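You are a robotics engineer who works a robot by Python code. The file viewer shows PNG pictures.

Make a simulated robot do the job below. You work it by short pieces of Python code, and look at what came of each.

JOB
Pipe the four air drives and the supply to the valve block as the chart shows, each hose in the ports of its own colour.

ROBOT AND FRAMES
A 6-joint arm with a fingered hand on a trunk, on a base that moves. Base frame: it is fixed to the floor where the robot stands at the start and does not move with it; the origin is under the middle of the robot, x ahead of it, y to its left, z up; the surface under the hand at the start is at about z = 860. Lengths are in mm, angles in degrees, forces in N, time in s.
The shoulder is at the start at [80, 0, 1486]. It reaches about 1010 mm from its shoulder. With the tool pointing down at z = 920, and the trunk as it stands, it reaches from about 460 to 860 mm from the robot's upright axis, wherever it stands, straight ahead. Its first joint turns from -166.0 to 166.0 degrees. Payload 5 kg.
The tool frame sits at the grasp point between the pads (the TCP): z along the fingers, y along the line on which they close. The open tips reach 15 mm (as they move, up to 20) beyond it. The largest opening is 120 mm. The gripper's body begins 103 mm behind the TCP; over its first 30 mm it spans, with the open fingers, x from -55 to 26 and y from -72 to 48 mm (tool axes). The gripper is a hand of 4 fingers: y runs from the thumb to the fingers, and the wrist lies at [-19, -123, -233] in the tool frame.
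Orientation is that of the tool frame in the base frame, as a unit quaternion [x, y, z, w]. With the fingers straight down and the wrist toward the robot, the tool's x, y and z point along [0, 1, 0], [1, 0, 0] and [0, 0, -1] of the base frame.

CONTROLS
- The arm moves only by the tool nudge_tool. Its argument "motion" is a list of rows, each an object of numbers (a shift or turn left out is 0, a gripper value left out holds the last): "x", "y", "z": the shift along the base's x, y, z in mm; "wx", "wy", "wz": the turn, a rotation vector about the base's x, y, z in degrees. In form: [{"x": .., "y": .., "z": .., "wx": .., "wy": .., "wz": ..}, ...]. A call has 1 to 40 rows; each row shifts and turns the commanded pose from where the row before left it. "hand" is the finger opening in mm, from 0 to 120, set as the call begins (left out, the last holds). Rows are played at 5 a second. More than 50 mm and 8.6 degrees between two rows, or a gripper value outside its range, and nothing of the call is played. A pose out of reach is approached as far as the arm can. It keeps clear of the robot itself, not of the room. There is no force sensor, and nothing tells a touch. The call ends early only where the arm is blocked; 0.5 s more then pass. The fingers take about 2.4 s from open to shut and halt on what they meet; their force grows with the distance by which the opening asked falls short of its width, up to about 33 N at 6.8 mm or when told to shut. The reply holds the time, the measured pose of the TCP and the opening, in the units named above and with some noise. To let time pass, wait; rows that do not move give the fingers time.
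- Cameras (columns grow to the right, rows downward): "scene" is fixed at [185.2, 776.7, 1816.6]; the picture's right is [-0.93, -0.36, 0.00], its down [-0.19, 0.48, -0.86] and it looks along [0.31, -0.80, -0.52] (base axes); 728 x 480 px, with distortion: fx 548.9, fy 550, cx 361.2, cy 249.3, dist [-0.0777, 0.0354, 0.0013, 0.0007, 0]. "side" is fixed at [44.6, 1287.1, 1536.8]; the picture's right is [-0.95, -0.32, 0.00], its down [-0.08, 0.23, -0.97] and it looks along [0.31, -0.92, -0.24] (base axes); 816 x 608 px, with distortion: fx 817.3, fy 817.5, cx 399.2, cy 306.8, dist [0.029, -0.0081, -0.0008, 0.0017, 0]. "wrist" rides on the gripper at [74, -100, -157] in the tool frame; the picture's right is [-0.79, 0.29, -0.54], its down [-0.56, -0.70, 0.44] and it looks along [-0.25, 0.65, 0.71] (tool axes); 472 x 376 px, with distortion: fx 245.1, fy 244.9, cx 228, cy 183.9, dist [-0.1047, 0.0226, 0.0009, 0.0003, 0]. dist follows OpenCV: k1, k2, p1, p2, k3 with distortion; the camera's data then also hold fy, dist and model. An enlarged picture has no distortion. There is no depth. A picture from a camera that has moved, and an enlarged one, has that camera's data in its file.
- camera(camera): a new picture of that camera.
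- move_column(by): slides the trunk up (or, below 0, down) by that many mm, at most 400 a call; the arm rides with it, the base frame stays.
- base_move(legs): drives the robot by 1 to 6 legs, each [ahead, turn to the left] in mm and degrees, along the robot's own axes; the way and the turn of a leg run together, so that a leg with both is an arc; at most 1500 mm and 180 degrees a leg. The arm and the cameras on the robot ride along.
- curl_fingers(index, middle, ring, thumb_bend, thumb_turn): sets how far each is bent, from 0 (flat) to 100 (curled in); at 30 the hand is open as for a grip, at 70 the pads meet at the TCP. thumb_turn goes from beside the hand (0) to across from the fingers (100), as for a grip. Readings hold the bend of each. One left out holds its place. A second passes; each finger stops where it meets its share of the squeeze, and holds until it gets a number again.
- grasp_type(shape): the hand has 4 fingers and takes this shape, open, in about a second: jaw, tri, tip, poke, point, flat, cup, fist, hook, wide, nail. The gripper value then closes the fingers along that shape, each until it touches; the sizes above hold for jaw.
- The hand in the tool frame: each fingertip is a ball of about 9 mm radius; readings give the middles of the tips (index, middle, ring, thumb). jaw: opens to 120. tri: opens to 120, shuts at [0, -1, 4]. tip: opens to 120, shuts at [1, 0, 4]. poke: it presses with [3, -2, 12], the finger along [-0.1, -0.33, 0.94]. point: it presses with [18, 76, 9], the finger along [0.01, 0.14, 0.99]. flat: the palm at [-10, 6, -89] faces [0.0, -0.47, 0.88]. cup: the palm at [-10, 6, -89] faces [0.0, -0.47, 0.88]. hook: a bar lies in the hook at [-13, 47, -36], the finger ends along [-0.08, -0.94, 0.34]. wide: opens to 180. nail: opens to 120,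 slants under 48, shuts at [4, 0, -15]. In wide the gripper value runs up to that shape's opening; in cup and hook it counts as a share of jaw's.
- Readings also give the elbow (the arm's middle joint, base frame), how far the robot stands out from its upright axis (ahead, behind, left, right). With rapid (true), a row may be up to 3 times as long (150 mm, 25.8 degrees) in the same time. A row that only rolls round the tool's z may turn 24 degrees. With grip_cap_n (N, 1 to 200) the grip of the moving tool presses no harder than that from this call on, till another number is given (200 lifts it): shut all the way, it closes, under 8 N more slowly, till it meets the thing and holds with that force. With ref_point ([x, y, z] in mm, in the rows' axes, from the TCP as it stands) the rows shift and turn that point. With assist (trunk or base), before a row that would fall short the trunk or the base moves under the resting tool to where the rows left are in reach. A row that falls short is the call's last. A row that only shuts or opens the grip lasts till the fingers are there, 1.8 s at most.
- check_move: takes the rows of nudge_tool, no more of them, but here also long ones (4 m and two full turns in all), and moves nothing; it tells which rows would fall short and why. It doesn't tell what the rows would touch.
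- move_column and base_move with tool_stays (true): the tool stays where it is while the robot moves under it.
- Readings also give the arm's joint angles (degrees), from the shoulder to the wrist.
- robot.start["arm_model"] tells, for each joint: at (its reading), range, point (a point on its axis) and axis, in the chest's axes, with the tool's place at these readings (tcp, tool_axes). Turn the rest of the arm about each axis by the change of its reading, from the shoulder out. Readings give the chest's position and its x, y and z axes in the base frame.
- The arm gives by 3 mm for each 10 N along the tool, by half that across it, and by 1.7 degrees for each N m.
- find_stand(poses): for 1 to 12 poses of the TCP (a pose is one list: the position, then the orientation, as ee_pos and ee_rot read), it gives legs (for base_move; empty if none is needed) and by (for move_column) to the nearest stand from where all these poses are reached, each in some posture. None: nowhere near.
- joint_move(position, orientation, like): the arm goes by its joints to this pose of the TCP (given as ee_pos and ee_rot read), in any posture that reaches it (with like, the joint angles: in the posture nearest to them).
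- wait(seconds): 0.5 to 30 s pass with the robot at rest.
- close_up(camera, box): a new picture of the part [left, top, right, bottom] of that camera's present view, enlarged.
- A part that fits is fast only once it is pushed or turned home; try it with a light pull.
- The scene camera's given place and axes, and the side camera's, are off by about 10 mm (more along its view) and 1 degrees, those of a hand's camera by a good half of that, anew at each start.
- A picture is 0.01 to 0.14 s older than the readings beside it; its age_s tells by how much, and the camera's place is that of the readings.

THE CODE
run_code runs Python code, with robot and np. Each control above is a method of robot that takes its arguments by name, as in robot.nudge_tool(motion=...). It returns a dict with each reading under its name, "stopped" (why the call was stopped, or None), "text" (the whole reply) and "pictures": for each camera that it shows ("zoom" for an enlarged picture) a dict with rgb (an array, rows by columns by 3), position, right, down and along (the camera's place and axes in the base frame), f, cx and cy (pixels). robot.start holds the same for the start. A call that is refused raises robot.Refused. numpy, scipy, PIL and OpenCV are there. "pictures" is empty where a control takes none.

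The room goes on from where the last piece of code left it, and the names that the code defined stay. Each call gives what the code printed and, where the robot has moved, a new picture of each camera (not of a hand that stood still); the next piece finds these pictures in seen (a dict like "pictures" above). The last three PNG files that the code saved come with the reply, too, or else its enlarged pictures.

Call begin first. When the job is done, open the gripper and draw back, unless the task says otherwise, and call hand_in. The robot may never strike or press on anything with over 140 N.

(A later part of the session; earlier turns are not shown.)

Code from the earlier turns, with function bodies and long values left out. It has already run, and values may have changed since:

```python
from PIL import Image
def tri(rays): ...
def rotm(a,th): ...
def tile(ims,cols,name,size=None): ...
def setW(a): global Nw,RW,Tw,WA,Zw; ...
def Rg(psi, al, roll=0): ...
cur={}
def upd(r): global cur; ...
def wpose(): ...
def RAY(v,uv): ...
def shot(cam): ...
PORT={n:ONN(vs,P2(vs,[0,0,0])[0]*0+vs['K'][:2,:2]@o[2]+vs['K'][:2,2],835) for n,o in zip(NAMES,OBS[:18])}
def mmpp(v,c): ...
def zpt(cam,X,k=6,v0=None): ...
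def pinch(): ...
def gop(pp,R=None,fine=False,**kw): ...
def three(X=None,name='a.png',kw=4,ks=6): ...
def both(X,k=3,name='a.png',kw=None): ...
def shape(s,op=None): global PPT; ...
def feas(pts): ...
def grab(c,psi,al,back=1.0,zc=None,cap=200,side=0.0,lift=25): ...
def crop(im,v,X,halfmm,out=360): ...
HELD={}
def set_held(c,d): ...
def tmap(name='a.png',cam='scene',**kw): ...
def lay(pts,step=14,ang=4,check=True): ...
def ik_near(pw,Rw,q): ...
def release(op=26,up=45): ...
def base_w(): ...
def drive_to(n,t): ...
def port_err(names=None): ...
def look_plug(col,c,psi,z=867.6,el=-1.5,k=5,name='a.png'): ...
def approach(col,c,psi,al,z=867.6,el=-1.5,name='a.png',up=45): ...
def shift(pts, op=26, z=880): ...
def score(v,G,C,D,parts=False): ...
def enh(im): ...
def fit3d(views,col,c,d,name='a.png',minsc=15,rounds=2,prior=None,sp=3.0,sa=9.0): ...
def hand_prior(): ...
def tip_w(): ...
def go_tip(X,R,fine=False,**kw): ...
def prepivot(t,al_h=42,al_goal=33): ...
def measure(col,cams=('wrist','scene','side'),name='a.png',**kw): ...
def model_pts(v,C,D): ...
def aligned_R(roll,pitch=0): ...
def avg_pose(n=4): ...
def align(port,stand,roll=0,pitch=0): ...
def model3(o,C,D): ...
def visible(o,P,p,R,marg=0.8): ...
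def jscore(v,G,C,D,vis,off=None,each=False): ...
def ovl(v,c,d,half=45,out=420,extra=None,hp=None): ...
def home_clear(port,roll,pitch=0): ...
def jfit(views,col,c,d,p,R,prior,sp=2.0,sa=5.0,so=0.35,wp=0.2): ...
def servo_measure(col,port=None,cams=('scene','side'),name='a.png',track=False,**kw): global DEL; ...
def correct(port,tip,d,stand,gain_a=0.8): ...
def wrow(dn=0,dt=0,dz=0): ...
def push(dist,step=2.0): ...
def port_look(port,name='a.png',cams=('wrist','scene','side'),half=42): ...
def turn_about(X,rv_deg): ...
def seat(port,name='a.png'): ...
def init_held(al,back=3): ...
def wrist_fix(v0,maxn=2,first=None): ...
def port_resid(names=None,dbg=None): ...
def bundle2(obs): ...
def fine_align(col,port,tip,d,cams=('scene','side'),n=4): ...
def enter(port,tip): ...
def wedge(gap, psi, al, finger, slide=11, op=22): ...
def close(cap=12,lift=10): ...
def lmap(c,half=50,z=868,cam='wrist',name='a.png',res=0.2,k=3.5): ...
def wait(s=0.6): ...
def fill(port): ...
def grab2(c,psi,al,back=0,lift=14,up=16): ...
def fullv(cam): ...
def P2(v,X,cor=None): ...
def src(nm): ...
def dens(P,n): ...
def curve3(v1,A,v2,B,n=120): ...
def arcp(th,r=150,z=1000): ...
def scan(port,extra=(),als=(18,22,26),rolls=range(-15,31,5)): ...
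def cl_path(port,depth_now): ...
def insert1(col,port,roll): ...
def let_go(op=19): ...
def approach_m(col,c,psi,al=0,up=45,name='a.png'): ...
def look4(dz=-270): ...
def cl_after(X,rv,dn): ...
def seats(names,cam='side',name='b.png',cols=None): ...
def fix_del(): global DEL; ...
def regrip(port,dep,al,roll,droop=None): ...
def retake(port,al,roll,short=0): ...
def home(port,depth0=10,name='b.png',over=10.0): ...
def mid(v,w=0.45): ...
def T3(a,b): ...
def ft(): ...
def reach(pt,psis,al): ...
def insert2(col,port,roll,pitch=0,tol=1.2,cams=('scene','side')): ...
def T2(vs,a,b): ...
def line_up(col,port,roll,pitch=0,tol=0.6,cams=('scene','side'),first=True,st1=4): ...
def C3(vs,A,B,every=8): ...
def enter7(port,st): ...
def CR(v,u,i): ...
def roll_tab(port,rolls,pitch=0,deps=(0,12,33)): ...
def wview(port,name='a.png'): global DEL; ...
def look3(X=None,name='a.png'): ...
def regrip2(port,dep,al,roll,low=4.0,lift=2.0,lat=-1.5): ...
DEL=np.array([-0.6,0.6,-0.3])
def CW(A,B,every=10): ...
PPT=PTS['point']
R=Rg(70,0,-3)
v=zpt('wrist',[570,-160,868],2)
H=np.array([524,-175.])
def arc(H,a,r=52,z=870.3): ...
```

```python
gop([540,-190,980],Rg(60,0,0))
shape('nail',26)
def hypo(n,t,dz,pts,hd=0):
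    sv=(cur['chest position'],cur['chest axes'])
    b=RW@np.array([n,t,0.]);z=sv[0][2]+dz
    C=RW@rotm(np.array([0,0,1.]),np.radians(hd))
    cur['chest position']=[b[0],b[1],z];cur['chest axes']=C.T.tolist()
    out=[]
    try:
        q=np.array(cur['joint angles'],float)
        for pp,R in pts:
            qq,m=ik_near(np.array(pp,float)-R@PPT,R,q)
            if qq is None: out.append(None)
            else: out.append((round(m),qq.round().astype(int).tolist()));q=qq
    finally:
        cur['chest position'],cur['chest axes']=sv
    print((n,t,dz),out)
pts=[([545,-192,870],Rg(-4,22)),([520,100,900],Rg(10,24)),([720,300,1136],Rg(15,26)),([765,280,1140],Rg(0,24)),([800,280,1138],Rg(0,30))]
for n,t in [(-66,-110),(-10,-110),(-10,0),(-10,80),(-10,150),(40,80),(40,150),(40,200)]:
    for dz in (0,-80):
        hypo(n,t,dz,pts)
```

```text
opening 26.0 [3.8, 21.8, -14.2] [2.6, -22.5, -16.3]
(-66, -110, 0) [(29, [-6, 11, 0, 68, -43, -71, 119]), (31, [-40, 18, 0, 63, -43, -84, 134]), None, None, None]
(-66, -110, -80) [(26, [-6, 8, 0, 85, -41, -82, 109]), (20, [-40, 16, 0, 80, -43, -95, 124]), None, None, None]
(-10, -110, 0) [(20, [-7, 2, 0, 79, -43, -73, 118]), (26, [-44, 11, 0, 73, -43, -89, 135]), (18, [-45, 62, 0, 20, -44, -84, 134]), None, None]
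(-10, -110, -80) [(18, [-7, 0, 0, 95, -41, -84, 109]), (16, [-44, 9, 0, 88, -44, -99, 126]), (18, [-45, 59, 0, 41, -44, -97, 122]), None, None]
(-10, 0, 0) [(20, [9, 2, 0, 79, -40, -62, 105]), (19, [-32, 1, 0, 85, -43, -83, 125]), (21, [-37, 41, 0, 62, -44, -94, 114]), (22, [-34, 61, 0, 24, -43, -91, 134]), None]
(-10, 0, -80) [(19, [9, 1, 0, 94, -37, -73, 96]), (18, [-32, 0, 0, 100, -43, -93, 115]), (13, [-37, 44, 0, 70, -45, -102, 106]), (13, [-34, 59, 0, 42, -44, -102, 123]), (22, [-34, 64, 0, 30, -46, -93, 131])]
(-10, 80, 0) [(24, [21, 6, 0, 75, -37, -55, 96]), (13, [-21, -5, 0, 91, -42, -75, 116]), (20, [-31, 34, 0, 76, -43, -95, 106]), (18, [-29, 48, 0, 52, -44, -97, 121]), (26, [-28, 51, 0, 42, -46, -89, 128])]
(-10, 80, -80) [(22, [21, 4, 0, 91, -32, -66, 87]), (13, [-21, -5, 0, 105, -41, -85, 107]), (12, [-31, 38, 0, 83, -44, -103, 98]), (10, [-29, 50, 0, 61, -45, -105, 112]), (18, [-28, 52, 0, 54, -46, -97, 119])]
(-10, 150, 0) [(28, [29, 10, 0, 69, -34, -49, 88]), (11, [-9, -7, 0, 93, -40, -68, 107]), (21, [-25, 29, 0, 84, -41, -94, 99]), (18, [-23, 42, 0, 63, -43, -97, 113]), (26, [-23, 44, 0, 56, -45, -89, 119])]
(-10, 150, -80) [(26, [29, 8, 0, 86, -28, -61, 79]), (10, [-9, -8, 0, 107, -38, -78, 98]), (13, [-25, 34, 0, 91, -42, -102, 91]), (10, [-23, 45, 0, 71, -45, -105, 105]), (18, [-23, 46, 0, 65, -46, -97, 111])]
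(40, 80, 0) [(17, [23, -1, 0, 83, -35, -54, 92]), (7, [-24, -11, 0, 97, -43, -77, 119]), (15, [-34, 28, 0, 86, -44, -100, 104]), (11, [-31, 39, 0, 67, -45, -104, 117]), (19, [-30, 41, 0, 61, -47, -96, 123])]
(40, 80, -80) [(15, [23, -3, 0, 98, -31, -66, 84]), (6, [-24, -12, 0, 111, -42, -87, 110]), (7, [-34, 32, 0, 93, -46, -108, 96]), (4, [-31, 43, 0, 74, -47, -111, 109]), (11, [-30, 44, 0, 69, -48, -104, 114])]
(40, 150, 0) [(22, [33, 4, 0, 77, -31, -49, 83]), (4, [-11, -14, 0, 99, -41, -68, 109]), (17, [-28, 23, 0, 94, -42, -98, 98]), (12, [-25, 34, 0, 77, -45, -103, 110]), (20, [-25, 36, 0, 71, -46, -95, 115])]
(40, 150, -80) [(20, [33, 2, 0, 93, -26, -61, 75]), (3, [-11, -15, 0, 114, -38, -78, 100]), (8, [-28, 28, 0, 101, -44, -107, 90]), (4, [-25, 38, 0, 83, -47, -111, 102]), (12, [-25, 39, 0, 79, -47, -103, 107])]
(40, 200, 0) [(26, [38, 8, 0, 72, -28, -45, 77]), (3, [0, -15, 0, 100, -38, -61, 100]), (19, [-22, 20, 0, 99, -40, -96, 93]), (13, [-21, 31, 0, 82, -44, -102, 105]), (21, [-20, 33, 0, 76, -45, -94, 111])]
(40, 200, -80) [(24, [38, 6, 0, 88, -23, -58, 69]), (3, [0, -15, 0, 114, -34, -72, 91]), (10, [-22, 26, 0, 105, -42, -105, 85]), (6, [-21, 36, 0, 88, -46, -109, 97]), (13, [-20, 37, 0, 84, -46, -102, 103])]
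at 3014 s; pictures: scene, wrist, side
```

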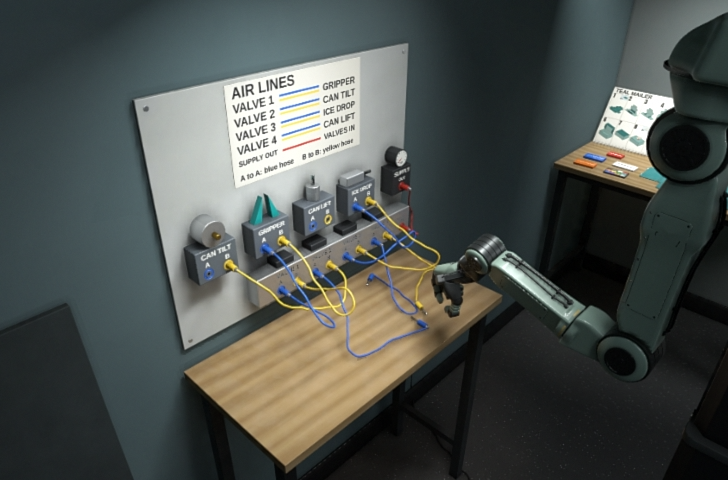

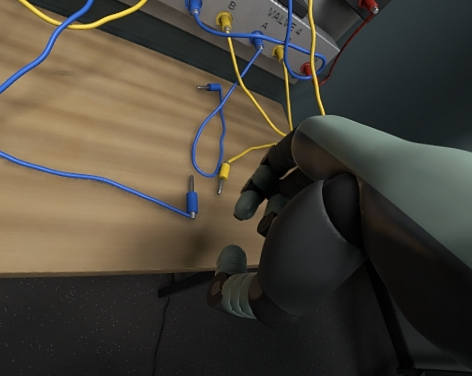

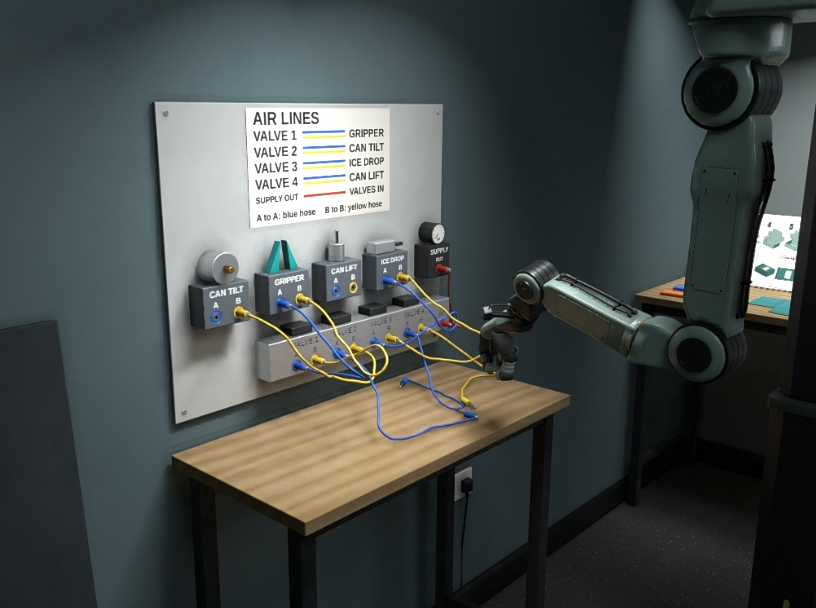

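```python
feas([([430,-130,1050],Rg(60,0,0))])
feas([([450,-130,1050],Rg(0,20,0))])
print([l for l in cur['text'].split('\n') if 'stands out' in l] if 'text' in cur else '')
```

```text
[ 430 -130 1050] margin 10 jump 4 [ -4.  -8.   0. 125. -20. -85.  30.] (171.0, 'rPIP', 'table')
[ 450 -130 1050] margin 11 jump 8 [ -17.   -1.    0.  114.  -42. -102.  100.] (156.9, 'rPIP', 'table')
at 3014 s; pictures: none, as the robot has not moved
```

```python
gop([400,-130,1050],Rg(45,10,0))
print(cur['stands out'],cur['joint angles'])
r=upd(robot.base_move(legs=[[56,0]]));print(base_w(),cur['stands out'])
drive_to(-10,150)
print(pinch(),cur['stopped'])
```

```text
[524.0, 296.0, 338.0, 338.0] [-5.4, -14.8, 0.0, 129.1, -22.2, -82.9, 49.9]
(np.float64(-7.999629344033463), np.float64(-111.14254779497399), np.float64(0.2590472399546613)) [523.0, 296.0, 338.0, 338.0]
base [ -9.9 147.6   0.5] ['stands out: [525.0, 296.0, 338.0, 338.0]']
[ 460.93   130.546 1050.216] None
at 3028 s; pictures: scene, wrist, side
```

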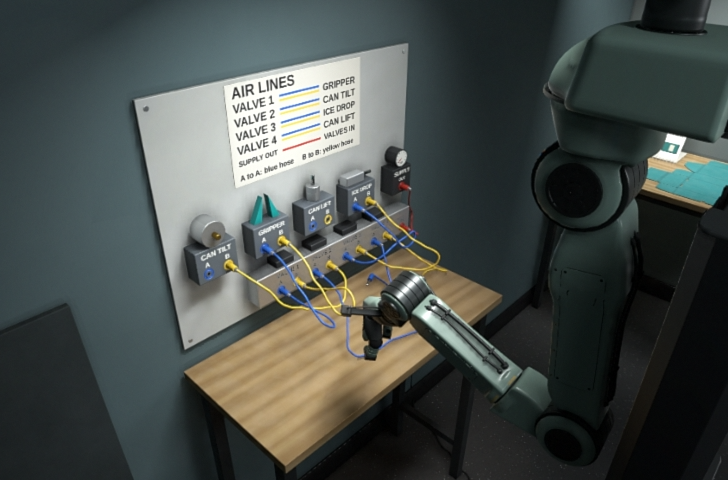

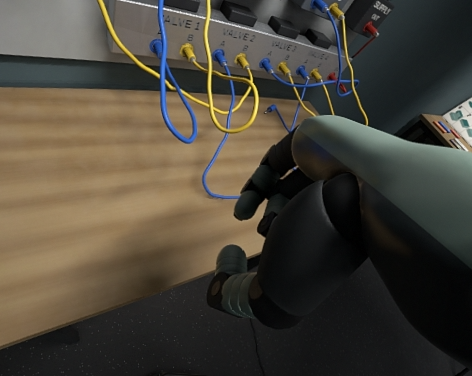

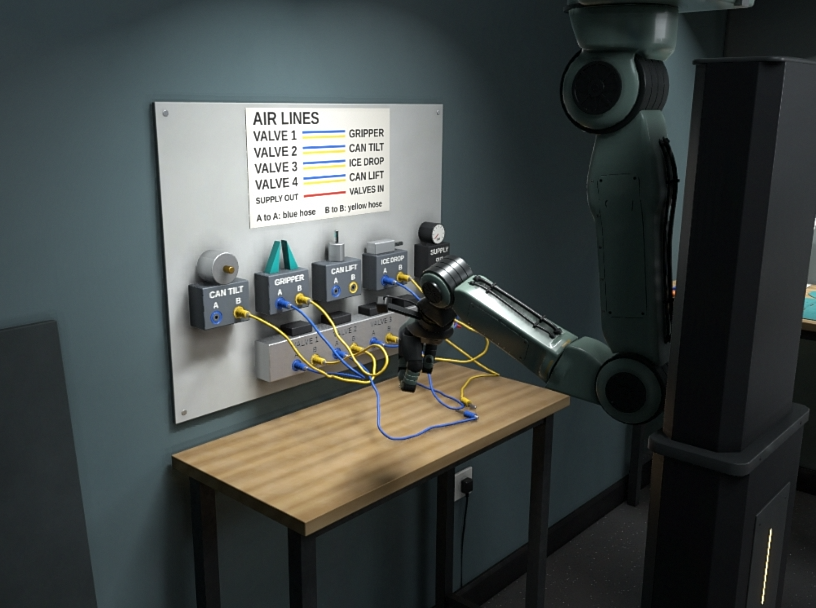

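```python
col='b';p_='tiltA'
gop([480,-170,990],Rg(10,20))
c,psi=approach(col,[548,-192],-4,22)
v=shot('wrist');Image.fromarray(v['rgb']).resize((944,752)).save('b.png')
```

```text
plug [ 547.5 -194.5  867.6   -4.7   -1.5] err 0.05
at 3032 s; pictures: scene, wrist, side, a.png, b.png
```

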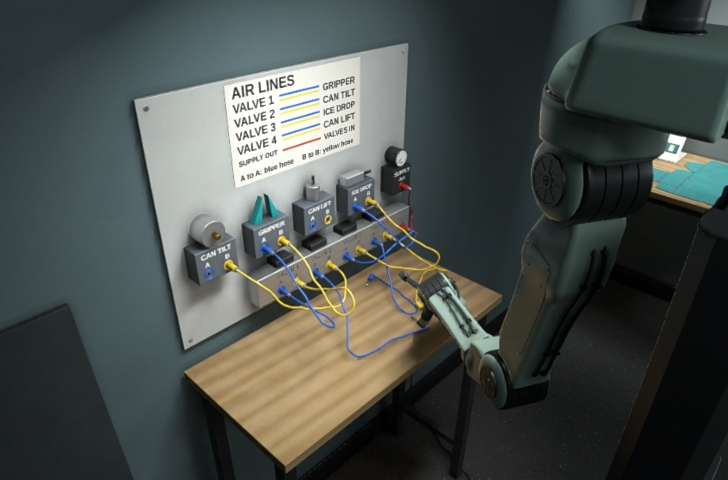

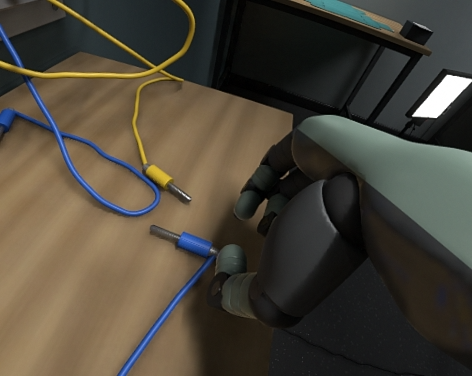

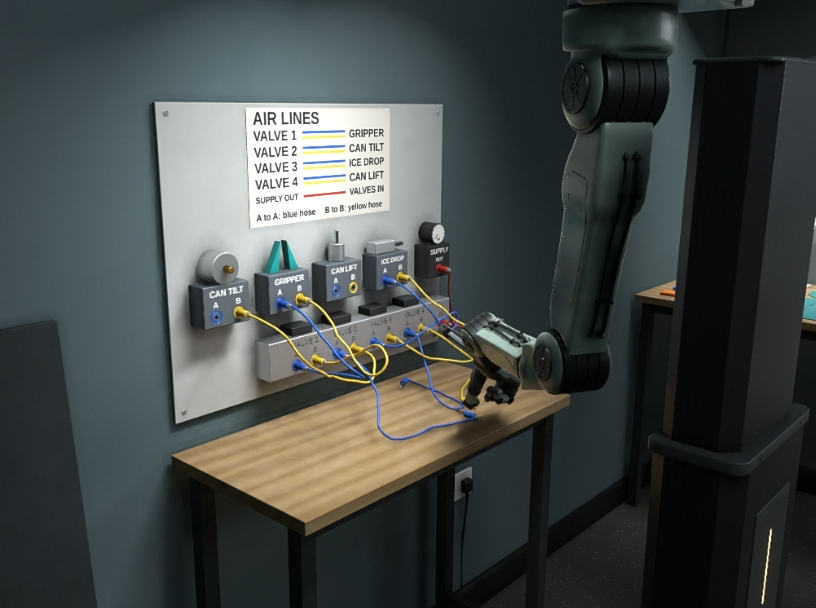

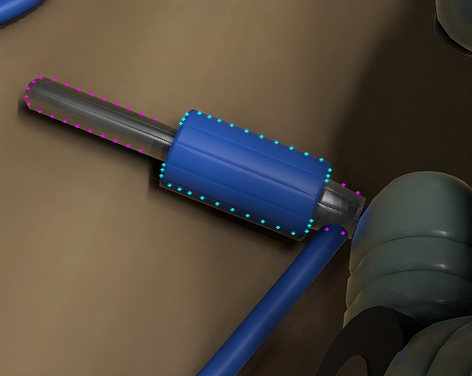

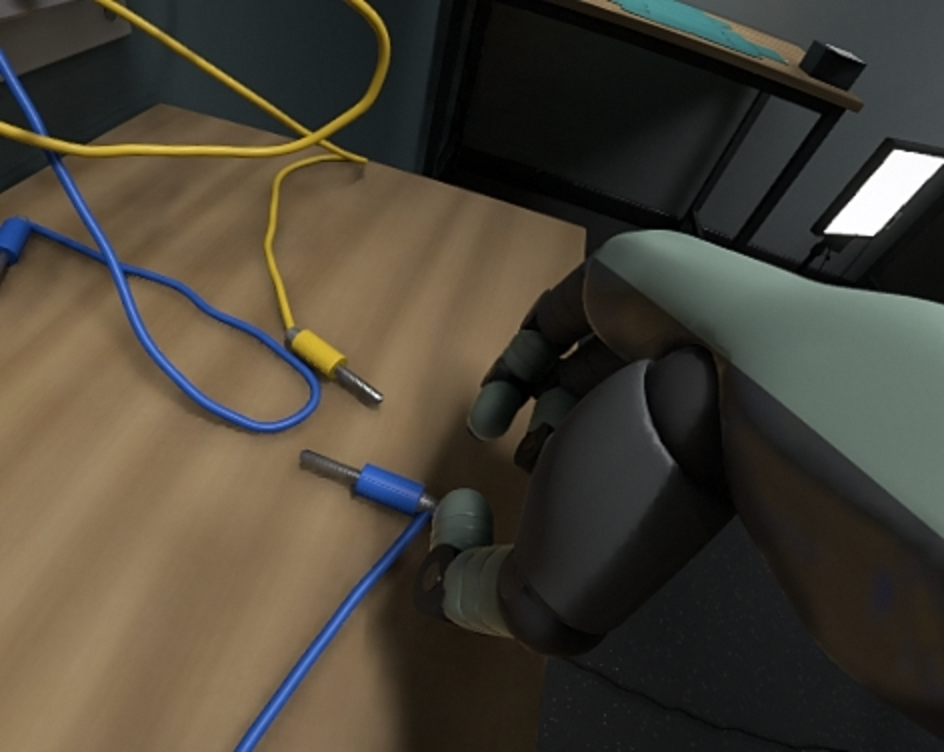

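```python
grab(c,psi,22,back=3,lift=22,zc=869.6);init_held(22)
three(name='a.png')
```

```text
down [0.4 0.3 1. ]
closed 6.5 [5.7, 9.3, -15.6] [4.2, -16.5, -16.6]
lifted 4.8 [4.7, 9.8, -13.8] [1.6, -17.5, -15.7]
at 3042 s; pictures: scene, wrist, side, a.png
```

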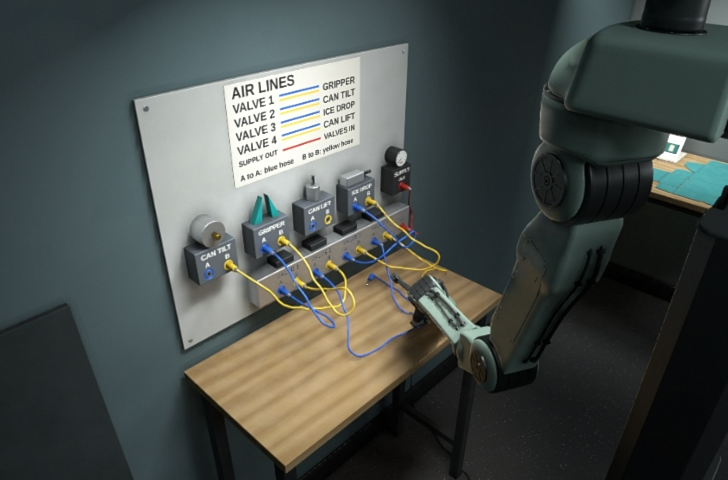

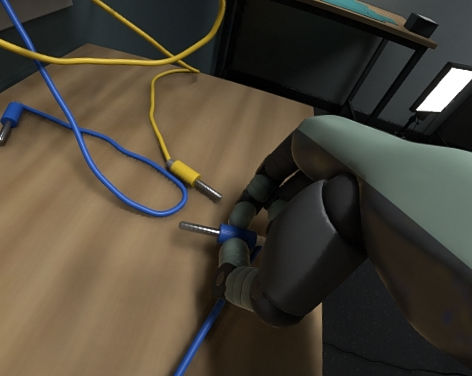

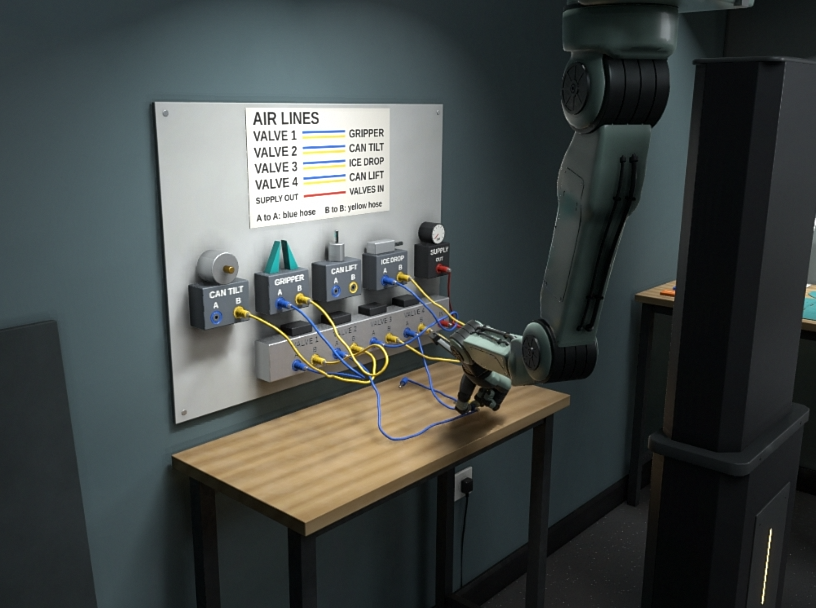

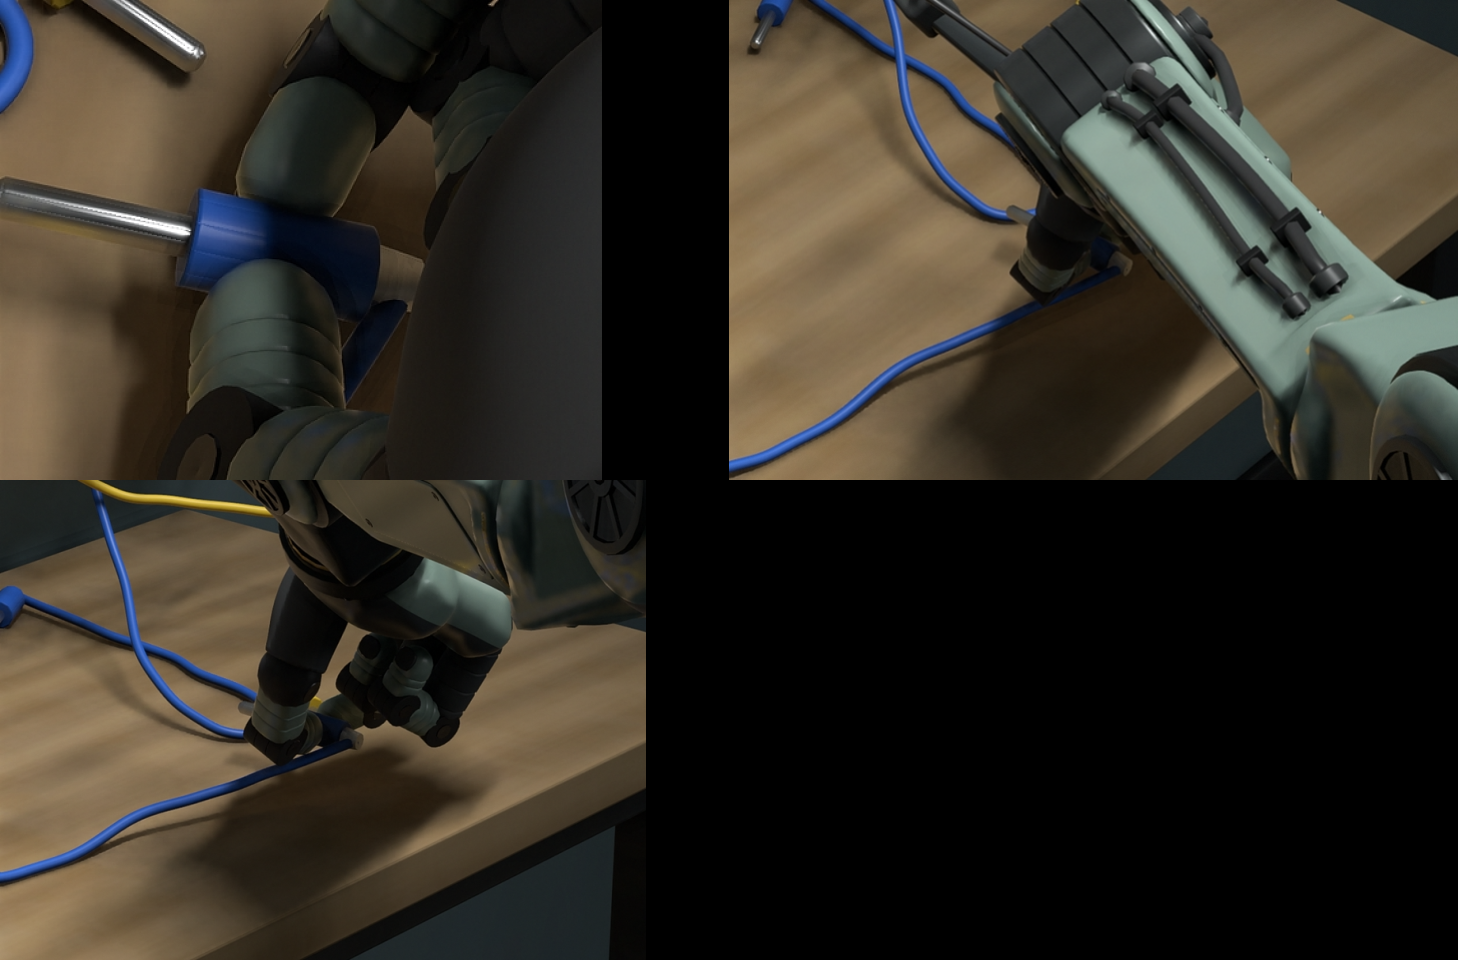

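```python
P1=[([500,-180,897],Rg(-4,20)),([450,-100,902],Rg(0,10)),([435,0,905],Rg(5,5))]
P2_=[([445,90,905],Rg(10,3)),([485,180,910],Rg(15,8)),([550,260,925],Rg(15,18))]
feas(P1+P2_)
lay(P1,step=10,ang=3);wait(0.3);print(cur['opening'])
both([600,0,920],2.2,'a.png')
```

```text
[ 500 -180  897] margin 21 jump 5 [ 31.   3.   0.  83. -30. -56.  81.] (36.1, 'rPIP', 'table')
[ 450 -100  902] margin 13 jump 3 [ 22.  -5.   0.  95. -33. -70.  78.] (48.4, 'rPIP', 'table')
[435   0 905] margin 9 jump 4 [  6.  -9.   0. 101. -36. -81.  84.] (69.1, 'iPIP', 'table')
[445  90 905] margin 9 jump 4 [-10.  -8.   0.  99. -37. -89.  91.] (69.7, 'iPIP', 'table')
[485 180 910] margin 11 jump 3 [-22.  -3.   0.  95. -38. -90. 100.] (63.1, 'rPIP', 'table')
[550 260 925] margin 17 jump 3 [-29.   5.   0.  86. -40. -86. 112.] (64.3, 'rPIP', 'table')
4.8
at 3048 s; pictures: scene, wrist, side, a.png
```

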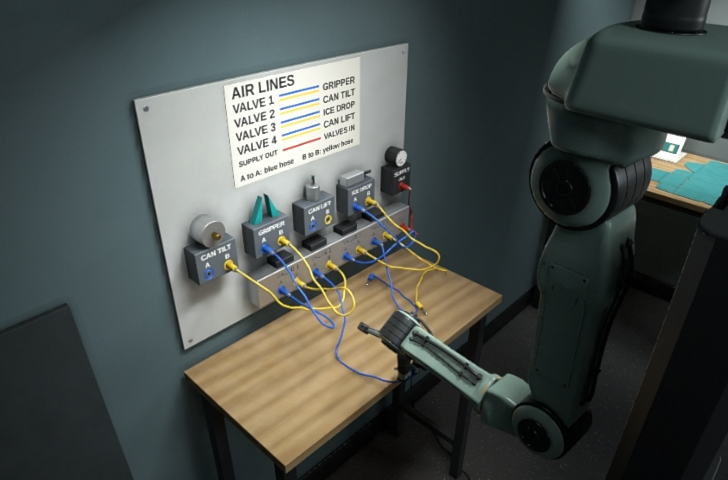

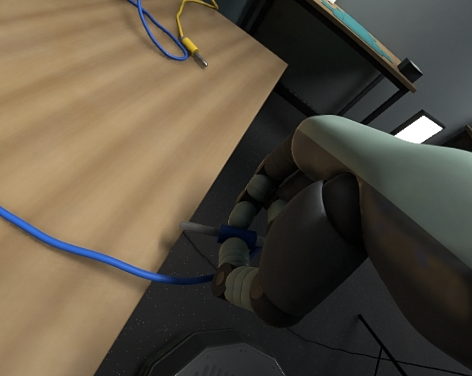

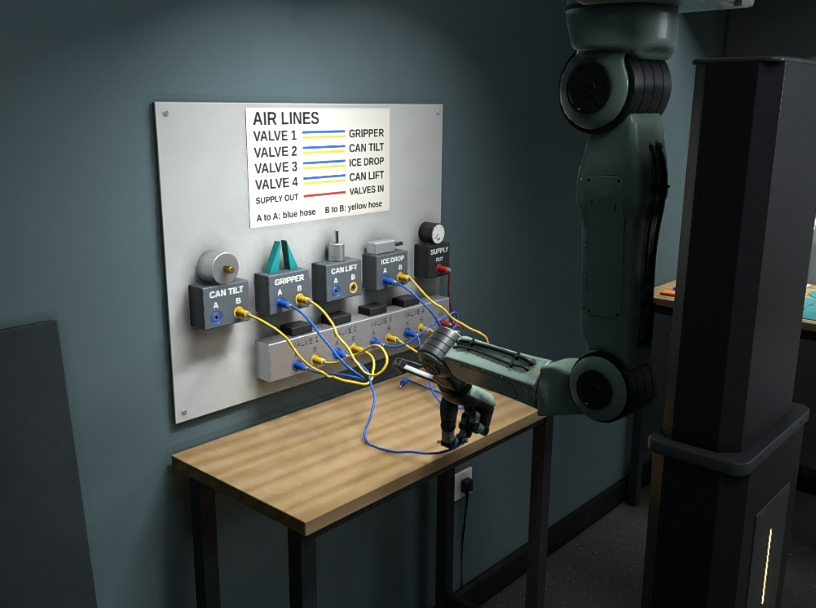

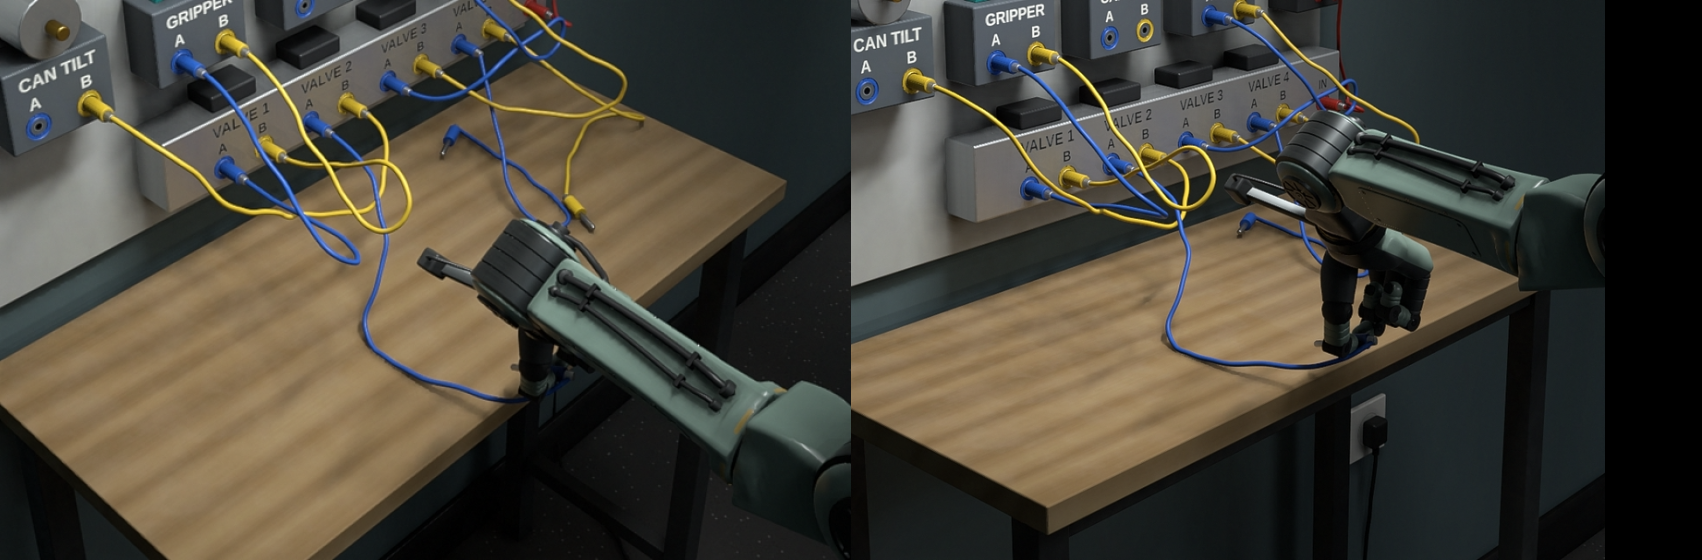

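```python
P1=[([425,50,935],Rg(5,3)),([425,120,950],Rg(10,3)),([450,190,950],Rg(20,5))]
feas(P1)
lay(P1,step=8,ang=3);wait(0.3);print(cur['opening'])
both([600,100,920],2.2,'a.png')
```

```text
[425  50 935] margin 8 jump 6 [ -3. -10.   0. 106. -37. -92.  87.] (89.4, 'iPIP', 'table')
[425 120 950] margin 8 jump 4 [-16. -10.   0. 109. -38. -98.  91.] (108.4, 'iPIP', 'table')
[450 190 950] margin 9 jump 3 [-25.  -7.   0. 106. -38. -96.  92.] (111.2, 'rPIP', 'table')
4.8
at 3057 s; pictures: scene, wrist, side, a.png
```

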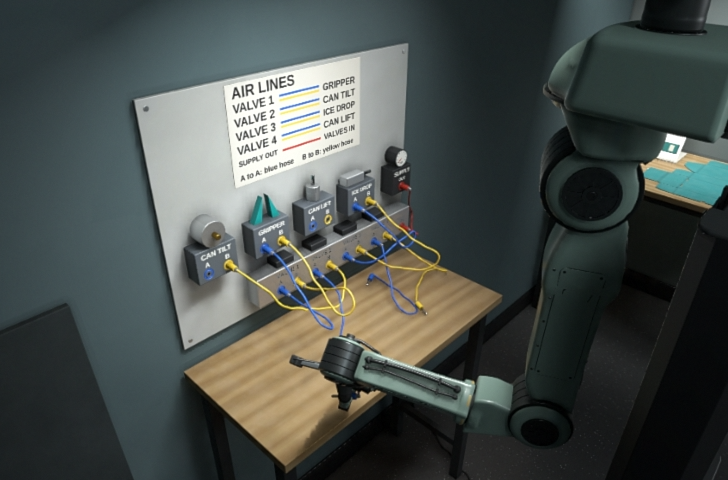

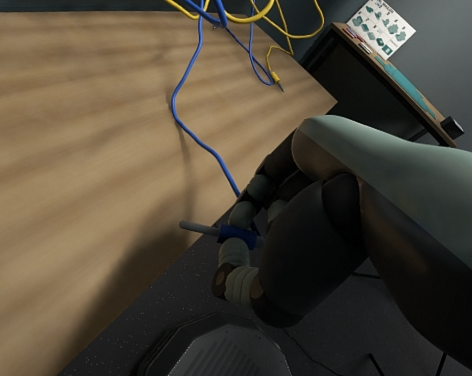

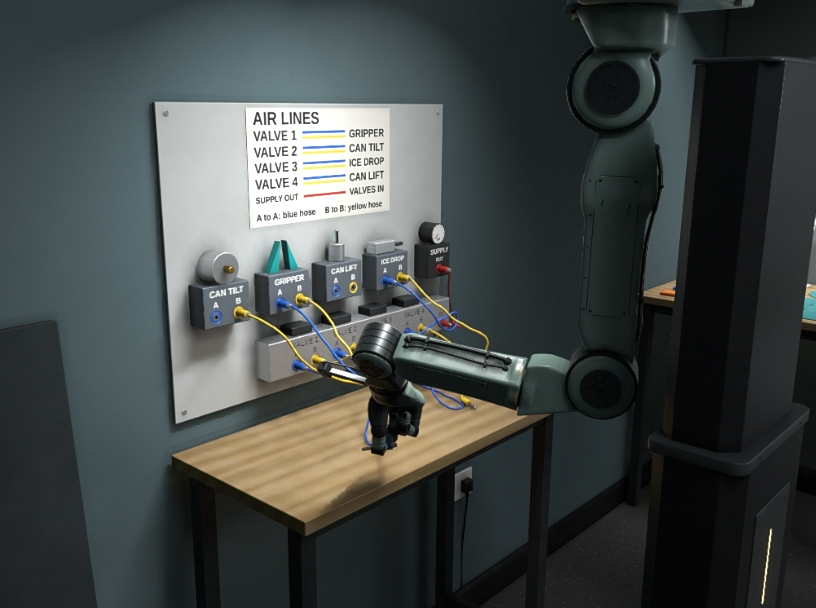

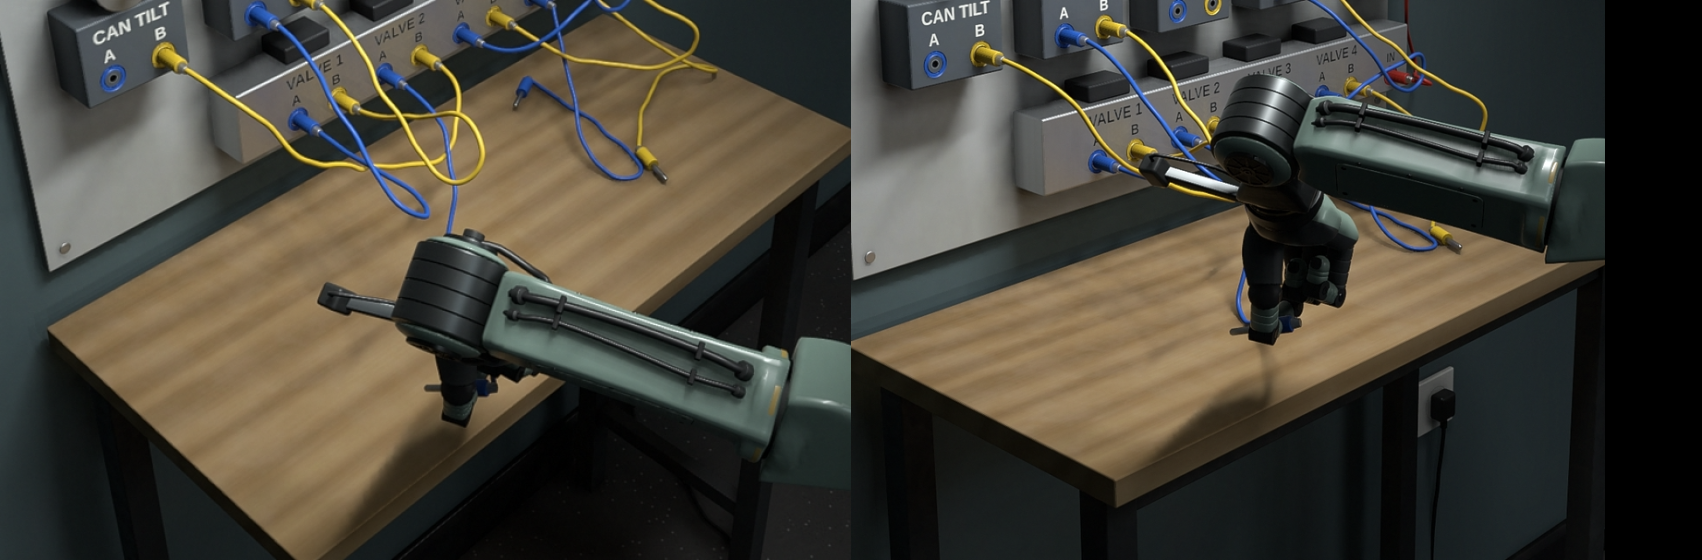

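```python
P1=[([520,280,950],Rg(20,12)),([620,325,975],Rg(20,20)),([685,315,1060],Rg(15,26))]
feas(P1)
lay(P1,step=9,ang=3);wait(0.3);print(cur['opening'])
go_tip(PORT[p_]+[-55,20,0],Rg(15,26,0),step=7);wait(0.8)
servo_measure(col,p_,sp=2.0,sa=5)
both([720,150,1020],2.2,'b.png')
roll_tab(p_,[-10,0,10])
```

```text
[520 280 950] margin 14 jump 4 [-33.   4.   0.  93. -39. -94. 103.] (99.3, 'rPIP', 'table')
[620 325 975] margin 23 jump 4 [-31.  16.   0.  80. -40. -86. 108.] (104.0, 'rPIP', 'table')
[ 685  315 1060] margin 26 jump 2 [-28.  23.   0.  81. -42. -89. 107.] (91.7, 'iPIP', 'plugtiltB')
4.8
del [-1.   1.1 -1.5] ['tiltA'] [('wr', 58, 0.46), ('sc', 10, 0.33), ('si', 29, 0.44)] off [-1.  -1.   5.1] al 32.7 yaw -0.8
  tip-port [-57.1  20.8 -11. ] dir t 15.5 z -6.7
-10 [(35.5, 'iPIP', 'plugtiltB'), (29.9, 'iPIP', 'plugtiltB'), (14.8, 'iMCP', 'shaft')]
0 [(28.3, 'iPIP', 'plugtiltB'), (21.3, 'iPIP', 'plugtiltB'), (16.0, 'rPIP', 'plugtiltB')]
10 [(21.5, 'iPIP', 'plugtiltB'), (12.5, 'iPIP', 'plugtiltB'), (7.5, 'iPIP', 'plugtiltB')]
at 3070 s; pictures: scene, wrist, side, a.png, b.png
```

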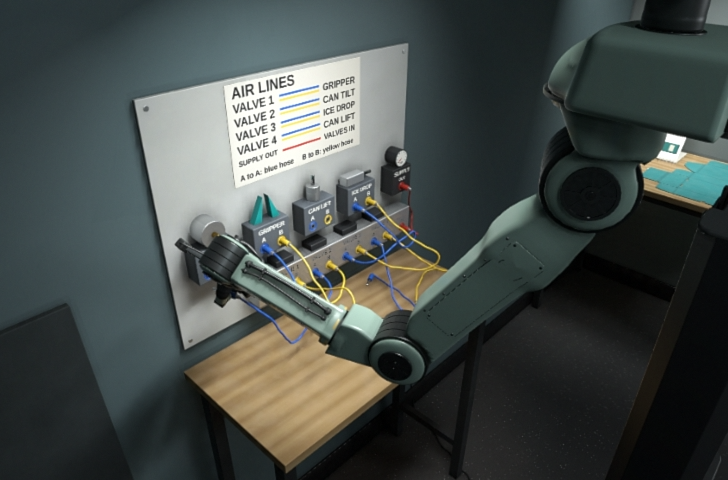

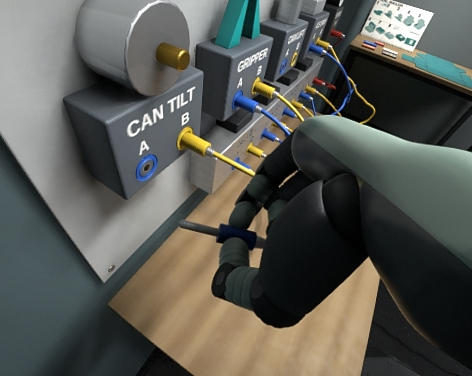

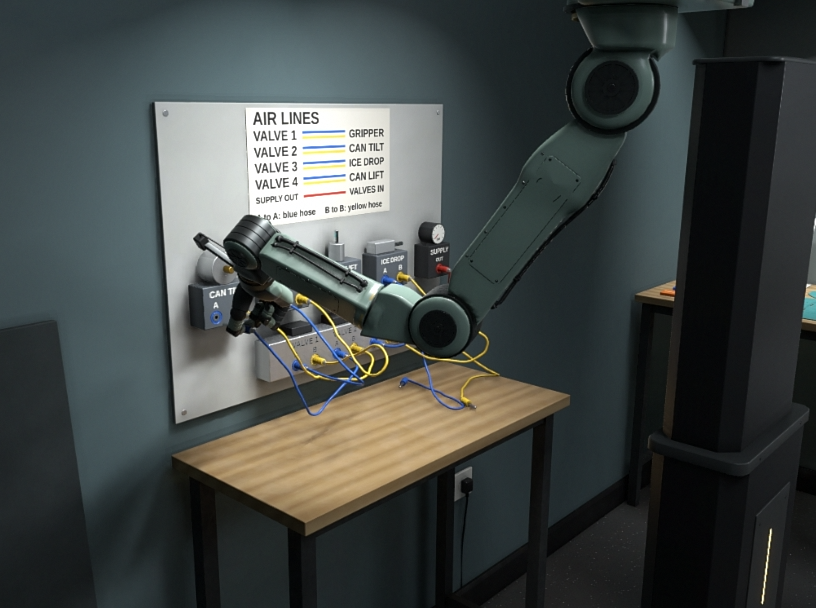

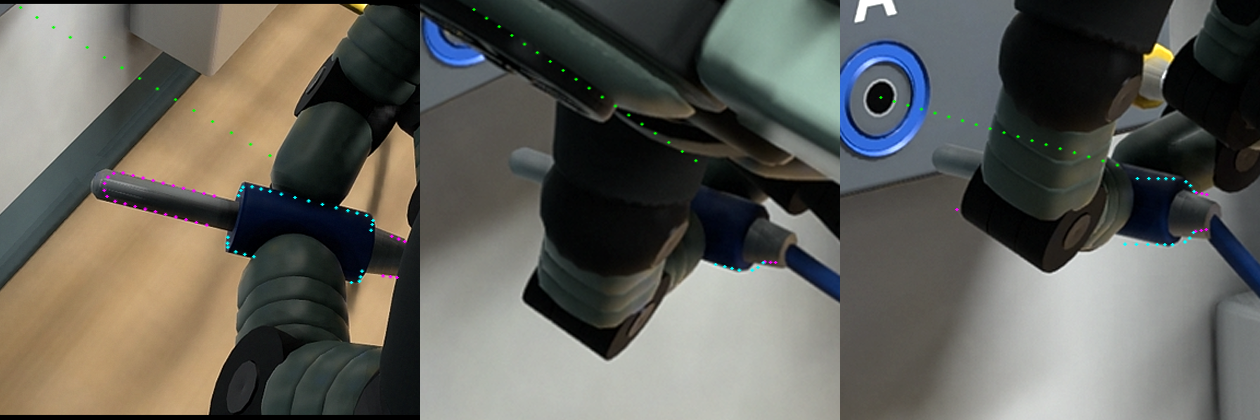

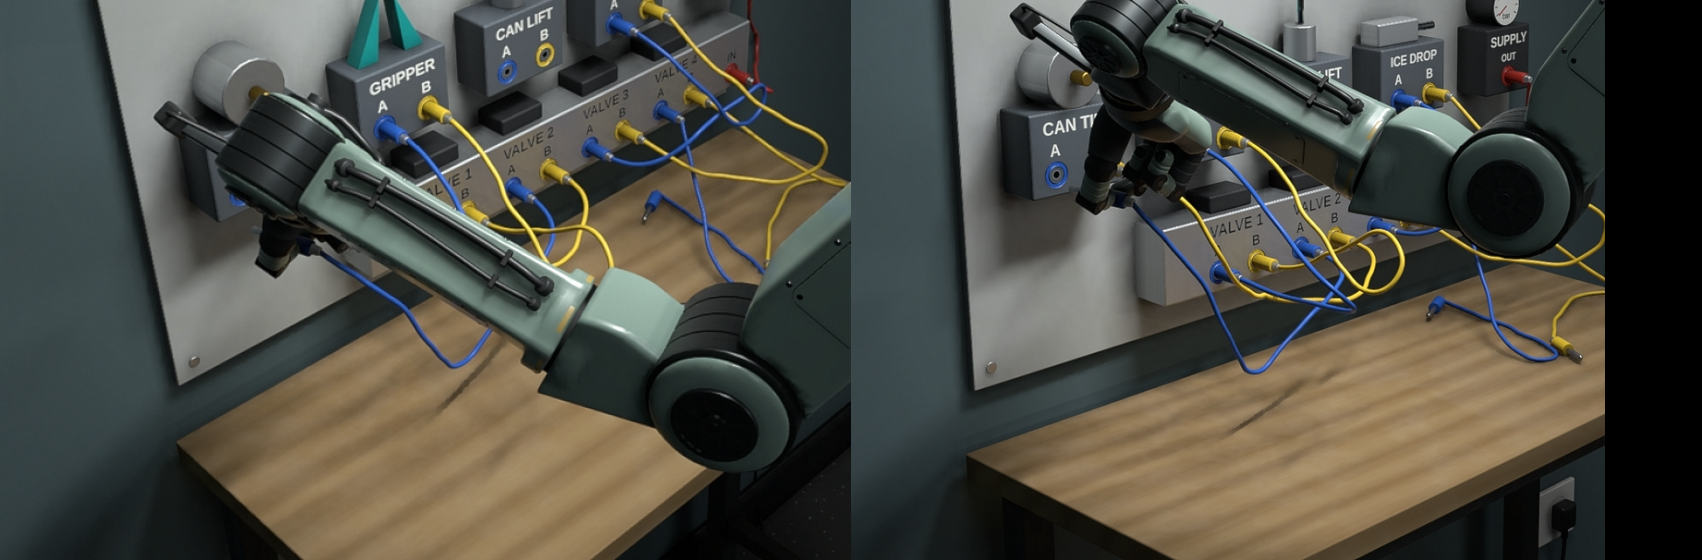

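```python
init_held(20,back=3)
servo_measure(col,p_,sp=2.0,sa=3,name='a.png')
servo_measure(col,p_,sp=1.5,sa=2,name='b.png')
```

```text
del [-1.   1.1 -1.5] ['tiltA'] [('wr', 58, 0.49), ('sc', 11, 0.34), ('si', 29, 0.4)] off [-1.6 -0.3  5.9] al 30.8 yaw -2.3
  tip-port [-57.3  21.1 -10.5] dir t 17.0 z -4.8
del [-1.   1.1 -1.5] ['tiltA'] [('wr', 58, 0.5), ('sc', 11, 0.34), ('si', 27, 0.35)] off [-1.8 -0.3  6. ] al 31.6 yaw -1.7
  tip-port [-57.3  20.6 -11.3] dir t 16.4 z -5.6
at 3070 s; pictures: a.png, b.png
```

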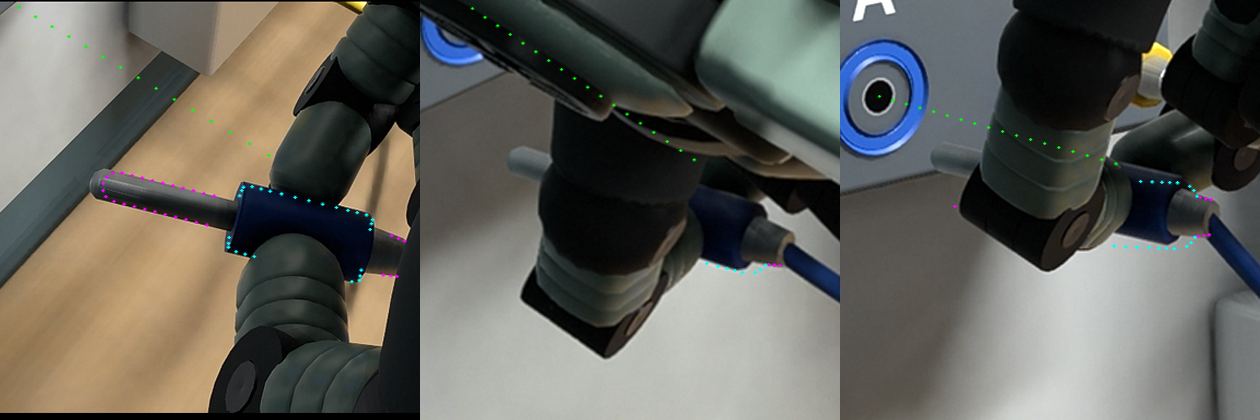

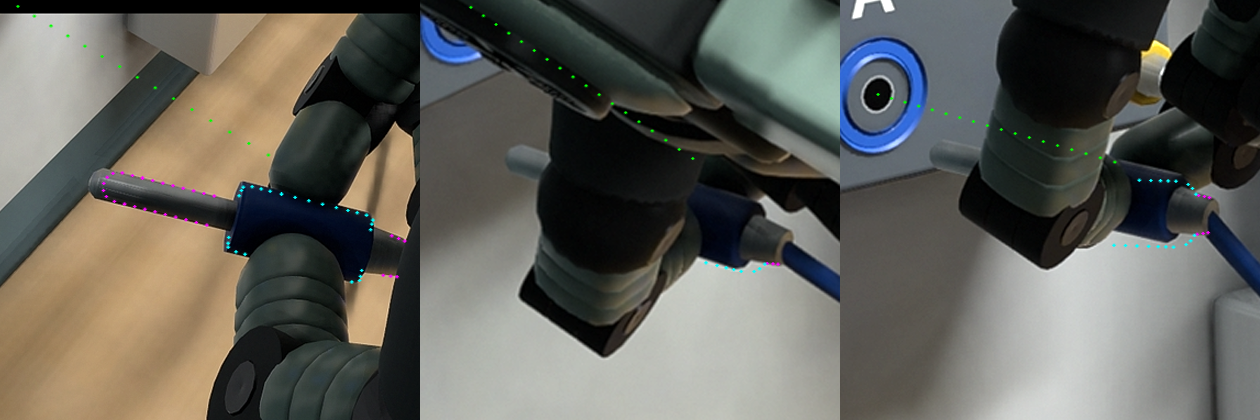

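```python
def crops(X,half=45,out=600,name='a.png'):
    vs=[];ims=[]
    for k in ('wrist','scene','side'):
        v=zpt(k,X-(DEL if k=='wrist' else 0),3.4 if k=='wrist' else 6)
        if k=='wrist': v['o']=v['o']+RW@DEL
        u=P2(v,X)[0];kk=out/(2*half/mmpp(v,X));v['cr']=(u,kk,out)
        im=enh(crop(v['rgb'],v,X,half,out));ims.append(im);vs.append(v)
    tile(ims,3,name,out);return vs
def cray(vs,x,y):
    i=int(x//vs[0]['cr'][2]);u,kk,out=vs[i]['cr'];return RAY(vs[i],u+(np.array([x-i*out,y])-out/2)/kk)
def ctri(vs,*pp):
    X,e=tri([cray(vs,*p) for p in pp]);return X,np.round(e,2)
p,R=wpose();vs=crops(p+DEL+R@(HELD['c']+HELD['d']*10))
```

```text
at 3070 s; pictures: a.png
```

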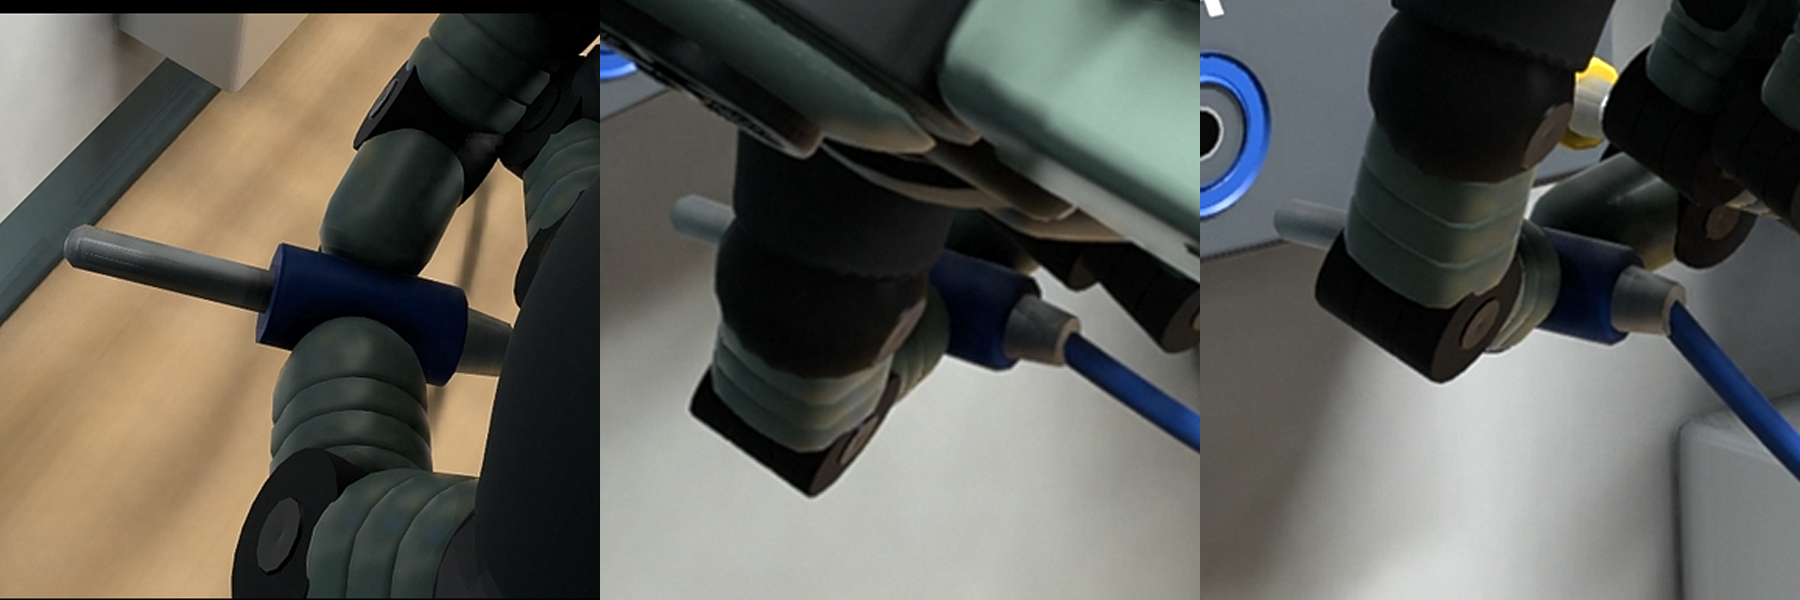

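```python
tip,e1=ctri(vs,(70,245),(678,211),(1281,217));bk,e2=ctri(vs,(453,336),(1015,322),(1624,297))
print(tip,e1,bk,e2,np.linalg.norm(tip-bk))
d=(tip-bk)/np.linalg.norm(tip-bk);c=(tip-44*d+bk+14*d)/2
set_held(c-DEL,d)
servo_measure(col,p_,track=True,name='a.png')
```

```text
[ 754.62   308.907 1139.64 ] [0.08 0.08 0.08] [ 703.698  284.882 1132.08 ] [0.22 0.37 0.28] 56.81021600278783
in hand: off [ 0.3 -2.8  2. ] alpha 18.2 yaw -10.4
del [-1.   1.1 -1.5] ['tiltA'] [('wr', 58, 0.58), ('sc', 15, 0.56), ('si', 35, 0.4)] off [ 0.4 -2.8  2.2] al 18.1 yaw -9.9
  tip-port [-60.1  29.    3.3] dir t 24.6 z 7.7
at 3070 s; pictures: a.png
```

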